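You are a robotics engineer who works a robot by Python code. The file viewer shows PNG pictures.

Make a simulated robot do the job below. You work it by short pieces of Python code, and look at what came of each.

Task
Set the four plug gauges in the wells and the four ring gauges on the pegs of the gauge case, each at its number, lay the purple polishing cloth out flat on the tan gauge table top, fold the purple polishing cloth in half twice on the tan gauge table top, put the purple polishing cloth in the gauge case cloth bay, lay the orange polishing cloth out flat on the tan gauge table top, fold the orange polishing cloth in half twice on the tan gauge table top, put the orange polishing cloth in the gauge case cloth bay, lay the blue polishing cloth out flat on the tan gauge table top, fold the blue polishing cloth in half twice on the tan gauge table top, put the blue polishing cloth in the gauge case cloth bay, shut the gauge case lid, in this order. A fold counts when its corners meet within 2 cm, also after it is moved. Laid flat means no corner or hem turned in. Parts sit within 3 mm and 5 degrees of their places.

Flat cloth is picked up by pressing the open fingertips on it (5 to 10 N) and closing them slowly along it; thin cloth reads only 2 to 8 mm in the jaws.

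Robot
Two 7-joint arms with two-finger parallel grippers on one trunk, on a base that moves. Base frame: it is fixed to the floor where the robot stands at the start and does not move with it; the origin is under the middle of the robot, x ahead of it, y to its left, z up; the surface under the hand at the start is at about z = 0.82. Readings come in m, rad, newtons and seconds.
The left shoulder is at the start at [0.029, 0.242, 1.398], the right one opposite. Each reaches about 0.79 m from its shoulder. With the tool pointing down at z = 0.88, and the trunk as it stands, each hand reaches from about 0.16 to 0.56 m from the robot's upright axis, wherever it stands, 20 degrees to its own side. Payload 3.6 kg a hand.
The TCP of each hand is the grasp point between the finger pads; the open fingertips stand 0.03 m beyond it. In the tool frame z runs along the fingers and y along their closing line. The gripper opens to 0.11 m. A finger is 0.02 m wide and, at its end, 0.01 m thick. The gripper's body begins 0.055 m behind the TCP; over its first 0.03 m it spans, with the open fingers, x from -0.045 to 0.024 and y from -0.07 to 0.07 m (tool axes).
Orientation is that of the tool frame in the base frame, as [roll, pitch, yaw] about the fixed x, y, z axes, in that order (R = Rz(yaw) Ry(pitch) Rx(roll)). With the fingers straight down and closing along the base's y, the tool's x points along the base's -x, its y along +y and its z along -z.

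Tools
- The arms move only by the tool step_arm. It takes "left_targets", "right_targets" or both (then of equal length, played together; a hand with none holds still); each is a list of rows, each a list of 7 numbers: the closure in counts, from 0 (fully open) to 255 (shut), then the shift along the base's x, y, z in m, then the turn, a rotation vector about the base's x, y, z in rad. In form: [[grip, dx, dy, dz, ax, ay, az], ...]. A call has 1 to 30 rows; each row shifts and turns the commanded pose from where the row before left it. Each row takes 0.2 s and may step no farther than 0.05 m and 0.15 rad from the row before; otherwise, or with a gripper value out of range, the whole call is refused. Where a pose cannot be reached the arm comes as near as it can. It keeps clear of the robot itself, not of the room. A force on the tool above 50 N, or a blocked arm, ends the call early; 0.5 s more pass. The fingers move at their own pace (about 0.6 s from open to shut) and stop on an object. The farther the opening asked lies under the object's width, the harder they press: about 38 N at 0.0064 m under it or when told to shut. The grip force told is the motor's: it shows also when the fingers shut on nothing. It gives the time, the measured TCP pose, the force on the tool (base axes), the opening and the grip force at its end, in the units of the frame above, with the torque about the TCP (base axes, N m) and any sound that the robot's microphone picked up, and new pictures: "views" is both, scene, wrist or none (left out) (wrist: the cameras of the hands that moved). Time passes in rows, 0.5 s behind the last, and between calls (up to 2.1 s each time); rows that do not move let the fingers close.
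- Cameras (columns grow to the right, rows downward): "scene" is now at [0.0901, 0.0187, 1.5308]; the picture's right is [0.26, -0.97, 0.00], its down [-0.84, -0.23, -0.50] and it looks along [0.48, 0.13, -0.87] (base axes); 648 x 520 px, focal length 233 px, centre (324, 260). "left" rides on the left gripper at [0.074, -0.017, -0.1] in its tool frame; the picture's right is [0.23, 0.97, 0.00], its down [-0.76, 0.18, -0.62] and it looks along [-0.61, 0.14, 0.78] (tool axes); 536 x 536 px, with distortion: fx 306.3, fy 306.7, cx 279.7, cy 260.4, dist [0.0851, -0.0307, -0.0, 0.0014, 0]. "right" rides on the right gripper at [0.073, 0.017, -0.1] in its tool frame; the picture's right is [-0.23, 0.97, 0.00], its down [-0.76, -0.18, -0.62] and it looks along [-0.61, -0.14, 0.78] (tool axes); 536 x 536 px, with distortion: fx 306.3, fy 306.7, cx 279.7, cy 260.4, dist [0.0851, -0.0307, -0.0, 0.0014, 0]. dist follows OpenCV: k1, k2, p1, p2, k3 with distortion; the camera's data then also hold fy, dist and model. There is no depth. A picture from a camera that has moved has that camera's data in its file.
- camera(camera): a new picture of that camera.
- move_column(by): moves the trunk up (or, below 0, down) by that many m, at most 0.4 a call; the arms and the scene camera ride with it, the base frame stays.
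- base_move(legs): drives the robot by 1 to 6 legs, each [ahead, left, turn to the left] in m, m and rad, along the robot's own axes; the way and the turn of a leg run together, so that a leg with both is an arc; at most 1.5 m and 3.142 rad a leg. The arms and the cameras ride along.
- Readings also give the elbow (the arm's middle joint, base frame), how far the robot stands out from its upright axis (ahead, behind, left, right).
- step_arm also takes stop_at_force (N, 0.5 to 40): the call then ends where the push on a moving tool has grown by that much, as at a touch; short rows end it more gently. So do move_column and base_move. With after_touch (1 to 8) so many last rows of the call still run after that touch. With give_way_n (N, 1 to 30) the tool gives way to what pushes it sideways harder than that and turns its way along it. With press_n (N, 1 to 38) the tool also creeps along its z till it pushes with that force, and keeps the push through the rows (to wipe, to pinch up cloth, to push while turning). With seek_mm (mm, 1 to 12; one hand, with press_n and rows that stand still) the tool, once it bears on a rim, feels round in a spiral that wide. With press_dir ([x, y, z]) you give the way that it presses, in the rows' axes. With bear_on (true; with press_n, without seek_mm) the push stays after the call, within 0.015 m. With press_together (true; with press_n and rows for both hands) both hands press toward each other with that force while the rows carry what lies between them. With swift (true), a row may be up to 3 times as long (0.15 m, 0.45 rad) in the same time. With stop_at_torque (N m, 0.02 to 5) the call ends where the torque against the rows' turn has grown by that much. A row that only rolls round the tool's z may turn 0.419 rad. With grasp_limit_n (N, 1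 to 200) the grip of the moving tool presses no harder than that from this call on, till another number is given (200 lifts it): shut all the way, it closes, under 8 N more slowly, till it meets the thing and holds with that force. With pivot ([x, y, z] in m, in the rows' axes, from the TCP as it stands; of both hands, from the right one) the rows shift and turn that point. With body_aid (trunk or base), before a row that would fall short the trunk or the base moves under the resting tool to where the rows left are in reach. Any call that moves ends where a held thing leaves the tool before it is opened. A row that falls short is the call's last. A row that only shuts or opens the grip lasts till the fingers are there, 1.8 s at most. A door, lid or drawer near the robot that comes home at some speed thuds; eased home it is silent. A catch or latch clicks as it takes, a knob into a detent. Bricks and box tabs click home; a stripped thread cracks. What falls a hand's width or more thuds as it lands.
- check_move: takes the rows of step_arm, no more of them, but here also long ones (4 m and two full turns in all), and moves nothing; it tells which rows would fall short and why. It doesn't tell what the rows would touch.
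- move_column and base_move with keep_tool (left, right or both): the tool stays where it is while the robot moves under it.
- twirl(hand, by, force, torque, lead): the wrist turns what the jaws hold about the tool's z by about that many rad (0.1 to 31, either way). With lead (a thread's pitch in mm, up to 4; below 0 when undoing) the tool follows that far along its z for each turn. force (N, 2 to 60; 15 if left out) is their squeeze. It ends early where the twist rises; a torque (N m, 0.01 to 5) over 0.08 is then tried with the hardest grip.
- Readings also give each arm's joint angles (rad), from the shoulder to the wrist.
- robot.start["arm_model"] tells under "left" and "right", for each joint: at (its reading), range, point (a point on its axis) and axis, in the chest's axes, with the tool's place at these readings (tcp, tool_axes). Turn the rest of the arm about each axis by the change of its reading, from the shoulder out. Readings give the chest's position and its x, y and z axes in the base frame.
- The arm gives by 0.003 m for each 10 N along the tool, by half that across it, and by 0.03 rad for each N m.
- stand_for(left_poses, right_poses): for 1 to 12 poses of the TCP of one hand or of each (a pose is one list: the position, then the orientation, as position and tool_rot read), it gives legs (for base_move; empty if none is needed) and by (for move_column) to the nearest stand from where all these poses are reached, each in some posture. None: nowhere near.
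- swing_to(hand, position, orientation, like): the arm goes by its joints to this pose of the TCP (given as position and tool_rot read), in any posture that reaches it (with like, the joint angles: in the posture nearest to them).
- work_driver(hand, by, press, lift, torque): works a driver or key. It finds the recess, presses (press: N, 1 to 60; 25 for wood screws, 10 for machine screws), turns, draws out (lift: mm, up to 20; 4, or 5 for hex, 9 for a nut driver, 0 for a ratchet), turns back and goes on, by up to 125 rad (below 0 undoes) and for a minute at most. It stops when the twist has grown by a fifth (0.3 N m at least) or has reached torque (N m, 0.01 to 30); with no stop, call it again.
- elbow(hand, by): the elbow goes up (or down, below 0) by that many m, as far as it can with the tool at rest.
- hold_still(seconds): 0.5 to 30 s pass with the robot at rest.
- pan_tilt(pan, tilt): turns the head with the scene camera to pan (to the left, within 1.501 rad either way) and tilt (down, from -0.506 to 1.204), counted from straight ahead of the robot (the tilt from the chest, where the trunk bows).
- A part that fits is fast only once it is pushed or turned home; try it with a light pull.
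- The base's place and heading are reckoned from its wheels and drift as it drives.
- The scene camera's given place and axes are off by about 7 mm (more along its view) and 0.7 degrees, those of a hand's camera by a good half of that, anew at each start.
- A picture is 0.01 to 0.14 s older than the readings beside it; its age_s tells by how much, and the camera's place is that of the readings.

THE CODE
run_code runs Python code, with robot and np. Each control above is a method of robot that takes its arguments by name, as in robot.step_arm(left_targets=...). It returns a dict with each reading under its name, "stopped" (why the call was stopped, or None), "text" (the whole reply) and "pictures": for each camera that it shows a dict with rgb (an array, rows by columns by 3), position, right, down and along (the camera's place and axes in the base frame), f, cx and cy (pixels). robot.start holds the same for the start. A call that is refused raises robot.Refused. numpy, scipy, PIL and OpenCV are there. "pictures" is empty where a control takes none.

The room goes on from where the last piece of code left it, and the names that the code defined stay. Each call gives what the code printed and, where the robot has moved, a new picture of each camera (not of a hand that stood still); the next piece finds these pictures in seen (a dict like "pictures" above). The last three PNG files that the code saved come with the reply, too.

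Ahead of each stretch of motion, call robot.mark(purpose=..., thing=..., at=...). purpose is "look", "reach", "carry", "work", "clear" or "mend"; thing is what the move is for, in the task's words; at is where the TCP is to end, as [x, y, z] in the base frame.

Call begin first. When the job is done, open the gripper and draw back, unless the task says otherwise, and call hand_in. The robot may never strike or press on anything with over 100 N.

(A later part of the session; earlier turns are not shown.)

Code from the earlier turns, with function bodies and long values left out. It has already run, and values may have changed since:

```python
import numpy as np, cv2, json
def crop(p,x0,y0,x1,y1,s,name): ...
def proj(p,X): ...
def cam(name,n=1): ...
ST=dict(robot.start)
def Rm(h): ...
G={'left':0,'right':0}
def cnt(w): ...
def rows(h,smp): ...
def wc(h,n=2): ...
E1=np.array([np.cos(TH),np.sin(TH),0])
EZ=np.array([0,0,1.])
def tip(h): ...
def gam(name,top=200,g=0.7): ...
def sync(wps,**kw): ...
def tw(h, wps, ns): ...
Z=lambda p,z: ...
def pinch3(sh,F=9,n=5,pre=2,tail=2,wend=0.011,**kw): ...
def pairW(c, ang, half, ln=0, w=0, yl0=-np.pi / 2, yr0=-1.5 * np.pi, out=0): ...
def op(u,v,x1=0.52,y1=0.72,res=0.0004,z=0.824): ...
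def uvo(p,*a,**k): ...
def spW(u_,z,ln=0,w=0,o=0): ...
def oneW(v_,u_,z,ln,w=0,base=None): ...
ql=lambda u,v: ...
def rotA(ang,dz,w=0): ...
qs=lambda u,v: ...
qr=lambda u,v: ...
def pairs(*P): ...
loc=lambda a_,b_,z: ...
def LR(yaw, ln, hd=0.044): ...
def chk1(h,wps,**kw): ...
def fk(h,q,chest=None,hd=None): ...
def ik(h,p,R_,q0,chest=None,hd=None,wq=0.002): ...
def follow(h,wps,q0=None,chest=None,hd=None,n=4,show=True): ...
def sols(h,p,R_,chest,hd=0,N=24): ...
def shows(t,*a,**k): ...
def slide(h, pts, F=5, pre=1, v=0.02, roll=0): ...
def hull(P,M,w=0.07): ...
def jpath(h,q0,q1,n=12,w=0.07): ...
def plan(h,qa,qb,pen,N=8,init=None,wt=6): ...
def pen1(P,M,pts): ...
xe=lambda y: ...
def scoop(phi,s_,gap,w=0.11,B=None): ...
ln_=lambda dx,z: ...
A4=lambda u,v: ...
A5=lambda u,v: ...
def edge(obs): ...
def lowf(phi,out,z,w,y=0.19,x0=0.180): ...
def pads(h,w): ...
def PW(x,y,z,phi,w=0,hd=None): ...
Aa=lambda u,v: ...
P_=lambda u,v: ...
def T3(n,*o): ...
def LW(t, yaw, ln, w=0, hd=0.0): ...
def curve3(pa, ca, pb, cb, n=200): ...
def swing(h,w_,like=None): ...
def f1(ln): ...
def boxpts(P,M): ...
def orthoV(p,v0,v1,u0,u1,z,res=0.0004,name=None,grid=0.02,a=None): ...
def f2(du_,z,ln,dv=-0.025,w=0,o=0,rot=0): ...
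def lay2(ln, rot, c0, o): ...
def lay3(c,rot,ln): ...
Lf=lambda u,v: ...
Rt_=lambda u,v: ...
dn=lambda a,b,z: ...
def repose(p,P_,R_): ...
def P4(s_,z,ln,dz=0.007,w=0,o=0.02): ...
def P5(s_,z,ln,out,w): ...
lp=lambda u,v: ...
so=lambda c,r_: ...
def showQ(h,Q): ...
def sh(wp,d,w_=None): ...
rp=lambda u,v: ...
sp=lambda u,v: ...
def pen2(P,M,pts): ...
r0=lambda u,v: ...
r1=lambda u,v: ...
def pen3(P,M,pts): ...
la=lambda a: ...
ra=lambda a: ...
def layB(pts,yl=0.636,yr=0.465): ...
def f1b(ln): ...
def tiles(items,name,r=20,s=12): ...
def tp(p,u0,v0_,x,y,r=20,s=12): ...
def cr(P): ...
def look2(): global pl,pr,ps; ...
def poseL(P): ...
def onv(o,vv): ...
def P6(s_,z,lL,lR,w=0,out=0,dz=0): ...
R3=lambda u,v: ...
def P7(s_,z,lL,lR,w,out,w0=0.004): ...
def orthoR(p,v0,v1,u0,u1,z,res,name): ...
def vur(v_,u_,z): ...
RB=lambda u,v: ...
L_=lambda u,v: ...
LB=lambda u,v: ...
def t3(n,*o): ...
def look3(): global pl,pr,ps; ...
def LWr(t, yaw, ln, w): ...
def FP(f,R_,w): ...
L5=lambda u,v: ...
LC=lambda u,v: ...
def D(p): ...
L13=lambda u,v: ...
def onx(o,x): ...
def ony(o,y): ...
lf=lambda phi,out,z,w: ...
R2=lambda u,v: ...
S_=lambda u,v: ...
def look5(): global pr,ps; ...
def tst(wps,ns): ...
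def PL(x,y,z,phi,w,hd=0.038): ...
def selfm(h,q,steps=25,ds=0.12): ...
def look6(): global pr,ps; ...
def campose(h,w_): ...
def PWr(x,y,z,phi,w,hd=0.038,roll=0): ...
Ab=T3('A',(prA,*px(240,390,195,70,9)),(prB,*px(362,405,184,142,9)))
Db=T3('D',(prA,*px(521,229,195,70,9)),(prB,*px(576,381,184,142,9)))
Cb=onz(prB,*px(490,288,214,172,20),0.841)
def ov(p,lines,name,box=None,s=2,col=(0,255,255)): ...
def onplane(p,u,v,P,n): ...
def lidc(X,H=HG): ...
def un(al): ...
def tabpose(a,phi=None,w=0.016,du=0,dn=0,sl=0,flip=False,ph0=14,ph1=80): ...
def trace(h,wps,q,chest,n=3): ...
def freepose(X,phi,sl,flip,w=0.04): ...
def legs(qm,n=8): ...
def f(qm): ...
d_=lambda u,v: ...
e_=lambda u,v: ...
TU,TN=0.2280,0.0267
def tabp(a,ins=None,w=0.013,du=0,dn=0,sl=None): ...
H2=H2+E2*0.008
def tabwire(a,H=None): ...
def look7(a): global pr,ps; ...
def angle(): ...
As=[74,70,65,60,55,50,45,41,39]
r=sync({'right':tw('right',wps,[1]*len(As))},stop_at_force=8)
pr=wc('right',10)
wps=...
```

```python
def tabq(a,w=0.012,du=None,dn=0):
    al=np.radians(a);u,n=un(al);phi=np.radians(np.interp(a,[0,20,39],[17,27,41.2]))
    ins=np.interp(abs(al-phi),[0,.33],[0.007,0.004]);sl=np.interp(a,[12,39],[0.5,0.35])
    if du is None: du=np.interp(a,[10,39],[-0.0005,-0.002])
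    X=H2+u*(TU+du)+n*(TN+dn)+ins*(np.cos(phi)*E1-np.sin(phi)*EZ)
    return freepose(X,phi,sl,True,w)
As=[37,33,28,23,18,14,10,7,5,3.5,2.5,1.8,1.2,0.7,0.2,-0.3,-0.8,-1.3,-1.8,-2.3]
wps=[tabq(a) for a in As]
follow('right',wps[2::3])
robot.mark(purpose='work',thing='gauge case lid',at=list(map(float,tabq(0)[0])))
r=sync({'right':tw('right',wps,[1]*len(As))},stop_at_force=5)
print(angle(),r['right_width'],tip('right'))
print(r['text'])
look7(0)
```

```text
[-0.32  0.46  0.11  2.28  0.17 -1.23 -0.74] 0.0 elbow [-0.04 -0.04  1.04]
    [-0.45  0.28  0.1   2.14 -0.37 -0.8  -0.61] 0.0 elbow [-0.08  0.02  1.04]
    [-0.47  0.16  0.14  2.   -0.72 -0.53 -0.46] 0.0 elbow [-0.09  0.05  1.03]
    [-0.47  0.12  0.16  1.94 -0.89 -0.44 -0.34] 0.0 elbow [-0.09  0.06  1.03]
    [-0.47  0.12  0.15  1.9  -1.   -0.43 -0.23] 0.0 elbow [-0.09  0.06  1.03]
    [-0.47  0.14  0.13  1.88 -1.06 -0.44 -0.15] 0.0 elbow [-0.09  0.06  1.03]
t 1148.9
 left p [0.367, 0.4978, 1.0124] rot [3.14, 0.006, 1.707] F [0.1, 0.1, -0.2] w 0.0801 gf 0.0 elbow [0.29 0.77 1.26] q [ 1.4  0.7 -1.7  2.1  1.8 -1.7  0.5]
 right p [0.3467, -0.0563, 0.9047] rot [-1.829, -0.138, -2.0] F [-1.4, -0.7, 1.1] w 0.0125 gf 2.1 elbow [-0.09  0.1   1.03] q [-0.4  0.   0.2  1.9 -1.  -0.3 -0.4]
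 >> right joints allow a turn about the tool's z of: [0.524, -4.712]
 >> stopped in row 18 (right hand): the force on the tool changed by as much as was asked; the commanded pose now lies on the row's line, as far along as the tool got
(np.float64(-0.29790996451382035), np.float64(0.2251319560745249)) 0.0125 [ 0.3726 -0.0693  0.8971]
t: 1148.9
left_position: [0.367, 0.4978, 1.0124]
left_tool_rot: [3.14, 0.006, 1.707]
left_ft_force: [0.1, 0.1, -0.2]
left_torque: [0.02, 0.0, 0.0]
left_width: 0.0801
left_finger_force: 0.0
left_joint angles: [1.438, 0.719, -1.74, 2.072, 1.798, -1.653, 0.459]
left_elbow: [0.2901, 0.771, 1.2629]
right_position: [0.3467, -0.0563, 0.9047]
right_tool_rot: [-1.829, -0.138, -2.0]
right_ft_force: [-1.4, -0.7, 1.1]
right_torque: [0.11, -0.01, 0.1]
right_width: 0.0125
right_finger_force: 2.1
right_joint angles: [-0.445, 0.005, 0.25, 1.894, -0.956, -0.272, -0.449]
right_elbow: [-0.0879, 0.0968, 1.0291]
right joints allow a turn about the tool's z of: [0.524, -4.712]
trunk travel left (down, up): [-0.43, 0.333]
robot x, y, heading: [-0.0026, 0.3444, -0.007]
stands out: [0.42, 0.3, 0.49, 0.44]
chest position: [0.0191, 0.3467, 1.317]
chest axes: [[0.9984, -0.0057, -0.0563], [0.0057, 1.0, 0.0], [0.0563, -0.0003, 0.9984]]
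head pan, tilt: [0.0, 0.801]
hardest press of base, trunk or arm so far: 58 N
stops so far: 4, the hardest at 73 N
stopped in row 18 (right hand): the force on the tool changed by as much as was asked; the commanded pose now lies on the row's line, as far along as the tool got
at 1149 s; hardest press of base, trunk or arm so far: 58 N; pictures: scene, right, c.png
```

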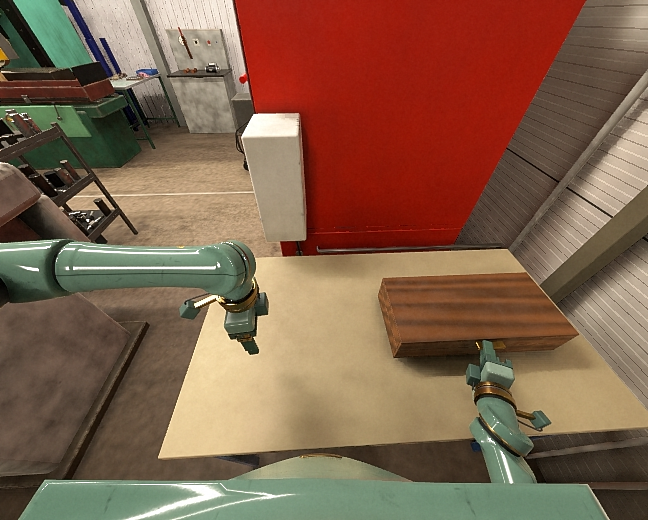

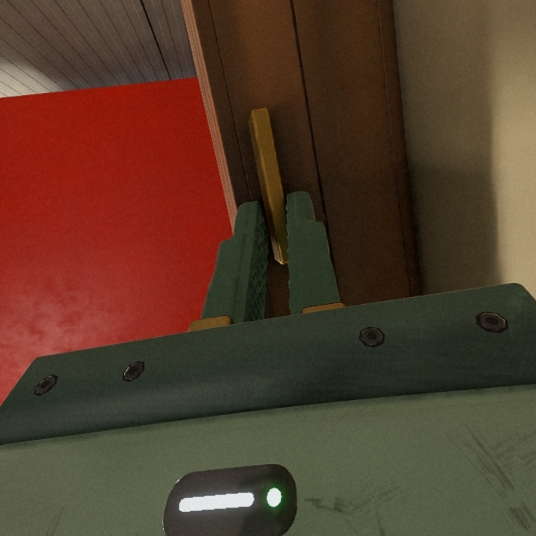

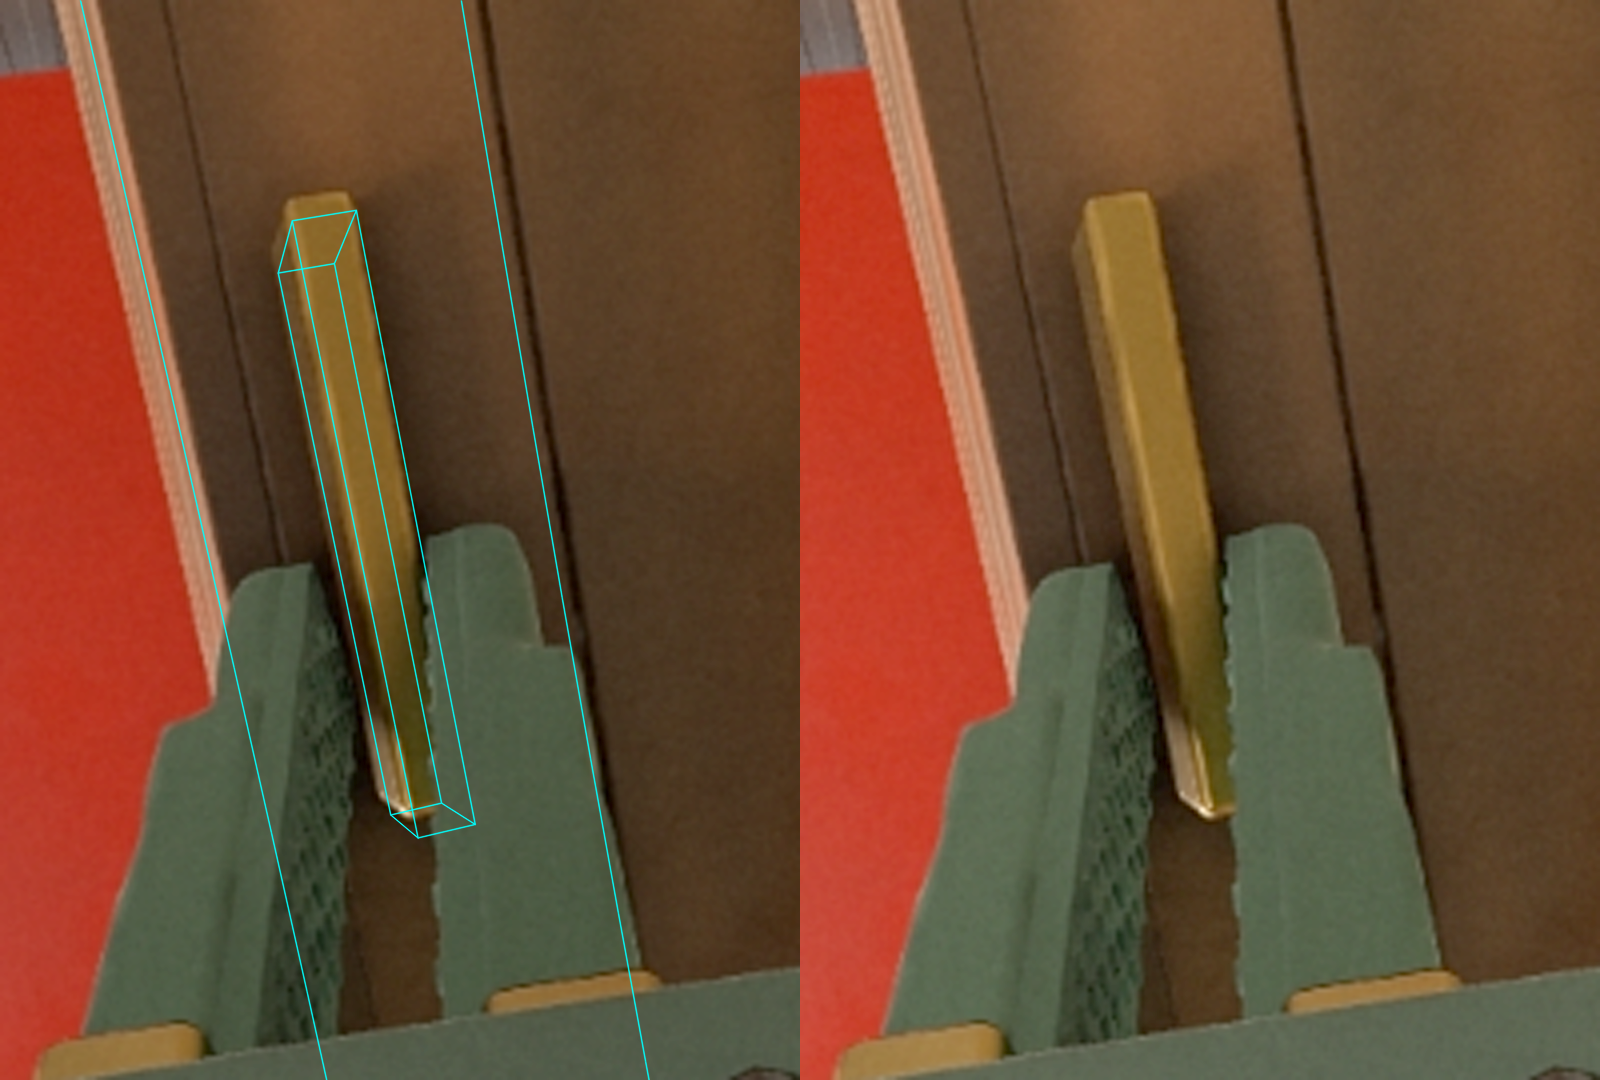

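```python
G['right']=cnt(0.0125)
t0_=tip('right');zt=Rm('right').apply([0,0,1])
wps=[freepose(t0_-zt*0.004,np.radians(17),0.5,True,0.018),freepose(t0_-zt*0.014,np.radians(17),0.5,True,0.026),freepose(t0_-zt*0.035,np.radians(20),0.5,True,0.045),freepose((0.31,-0.05,0.97),np.radians(42),0.4,True,0.09)]
follow('right',wps)
robot.mark(purpose='clear',thing='gauge case lid',at=list(map(float,wps[-1][0])))
s_=tw('right',wps,[1,1,1,5]);s_+=[s_[-1]]
r=sync({'right':s_})
ps=cam('scene',4);crop(ps,360,240,610,400,4,'/tmp/b.png');gam('/tmp/b.png',230,.8)
```

```text
[-0.47  0.07  0.18  1.9  -1.02 -0.37 -0.28] 0.0 elbow [-0.09  0.08  1.03]
    [-0.51  0.11  0.14  1.93 -1.05 -0.43 -0.19] 0.0 elbow [-0.1   0.07  1.04]
    [-0.58  0.16  0.09  2.02 -0.92 -0.55 -0.24] 0.0 elbow [-0.12  0.05  1.05]
    [-0.67  0.48  0.13  2.47  0.13 -1.27 -0.66] 0.0003 elbow [-0.12 -0.04  1.09]
t 1151.0
 left p [0.3673, 0.4978, 1.0123] rot [3.141, 0.006, 1.707] F [-0.1, 0.1, 0.0] w 0.0801 gf 0.0 elbow [0.29 0.77 1.26] q [ 1.4  0.7 -1.7  2.1  1.8 -1.7  0.5]
 right p [0.29, -0.0395, 0.988] rot [-2.269, -0.267, -1.833] F [-0.2, -0.3, -0.1] w 0.0902 gf 0.0 elbow [-0.13 -0.02  1.08] q [-0.7  0.4  0.2  2.5  0.2 -1.3 -0.8]
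 >> right joints allow a turn about the tool's z of: [1.222, -3.491]
at 1151 s; hardest press of base, trunk or arm so far: 58 N; pictures: scene, right, b.png
```

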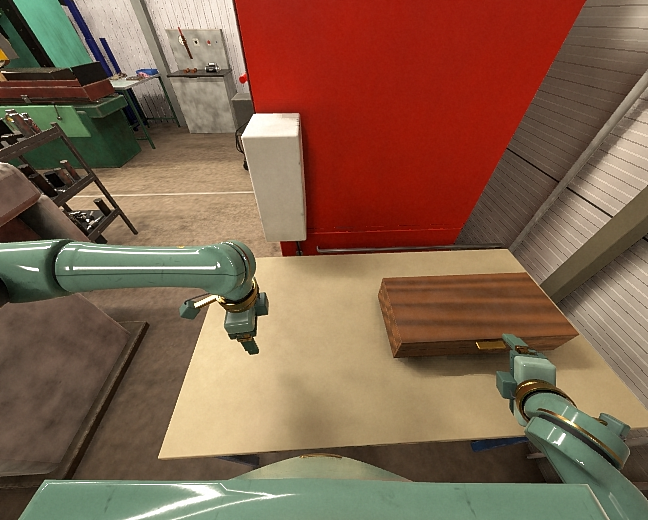

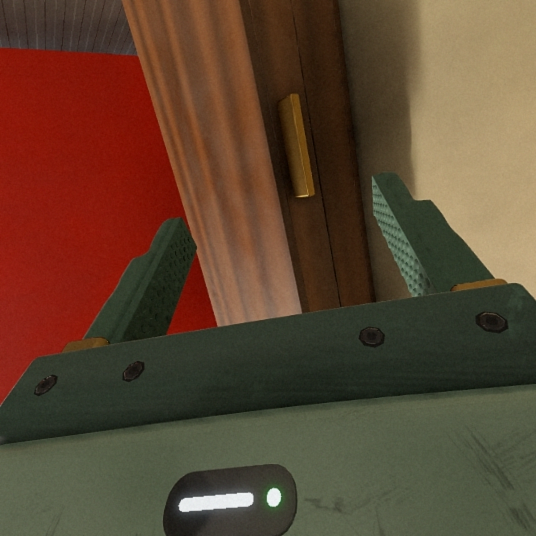

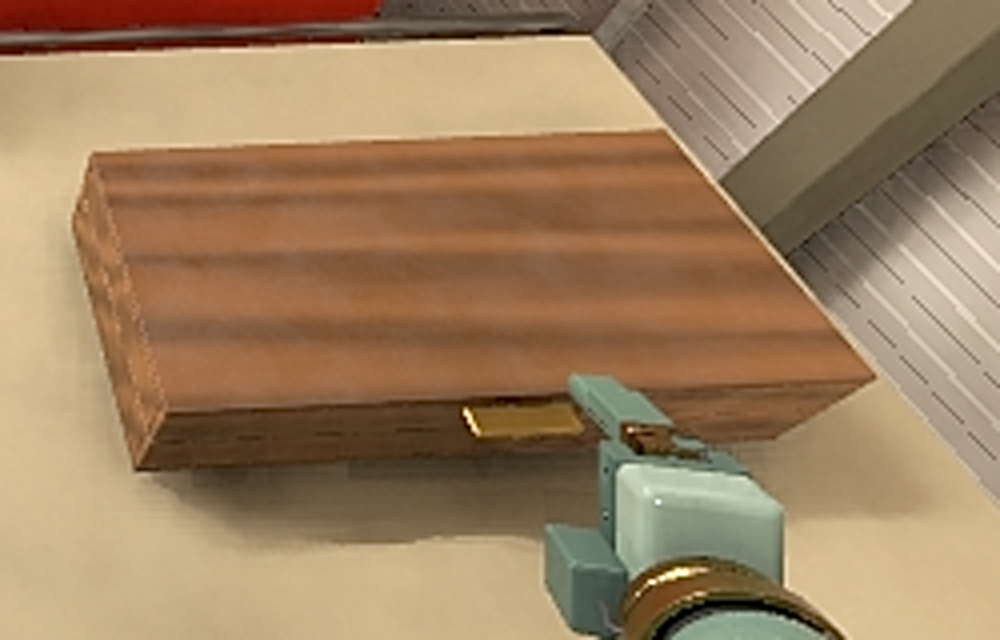

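Request:
hand_in()

```text
Handed in.
```

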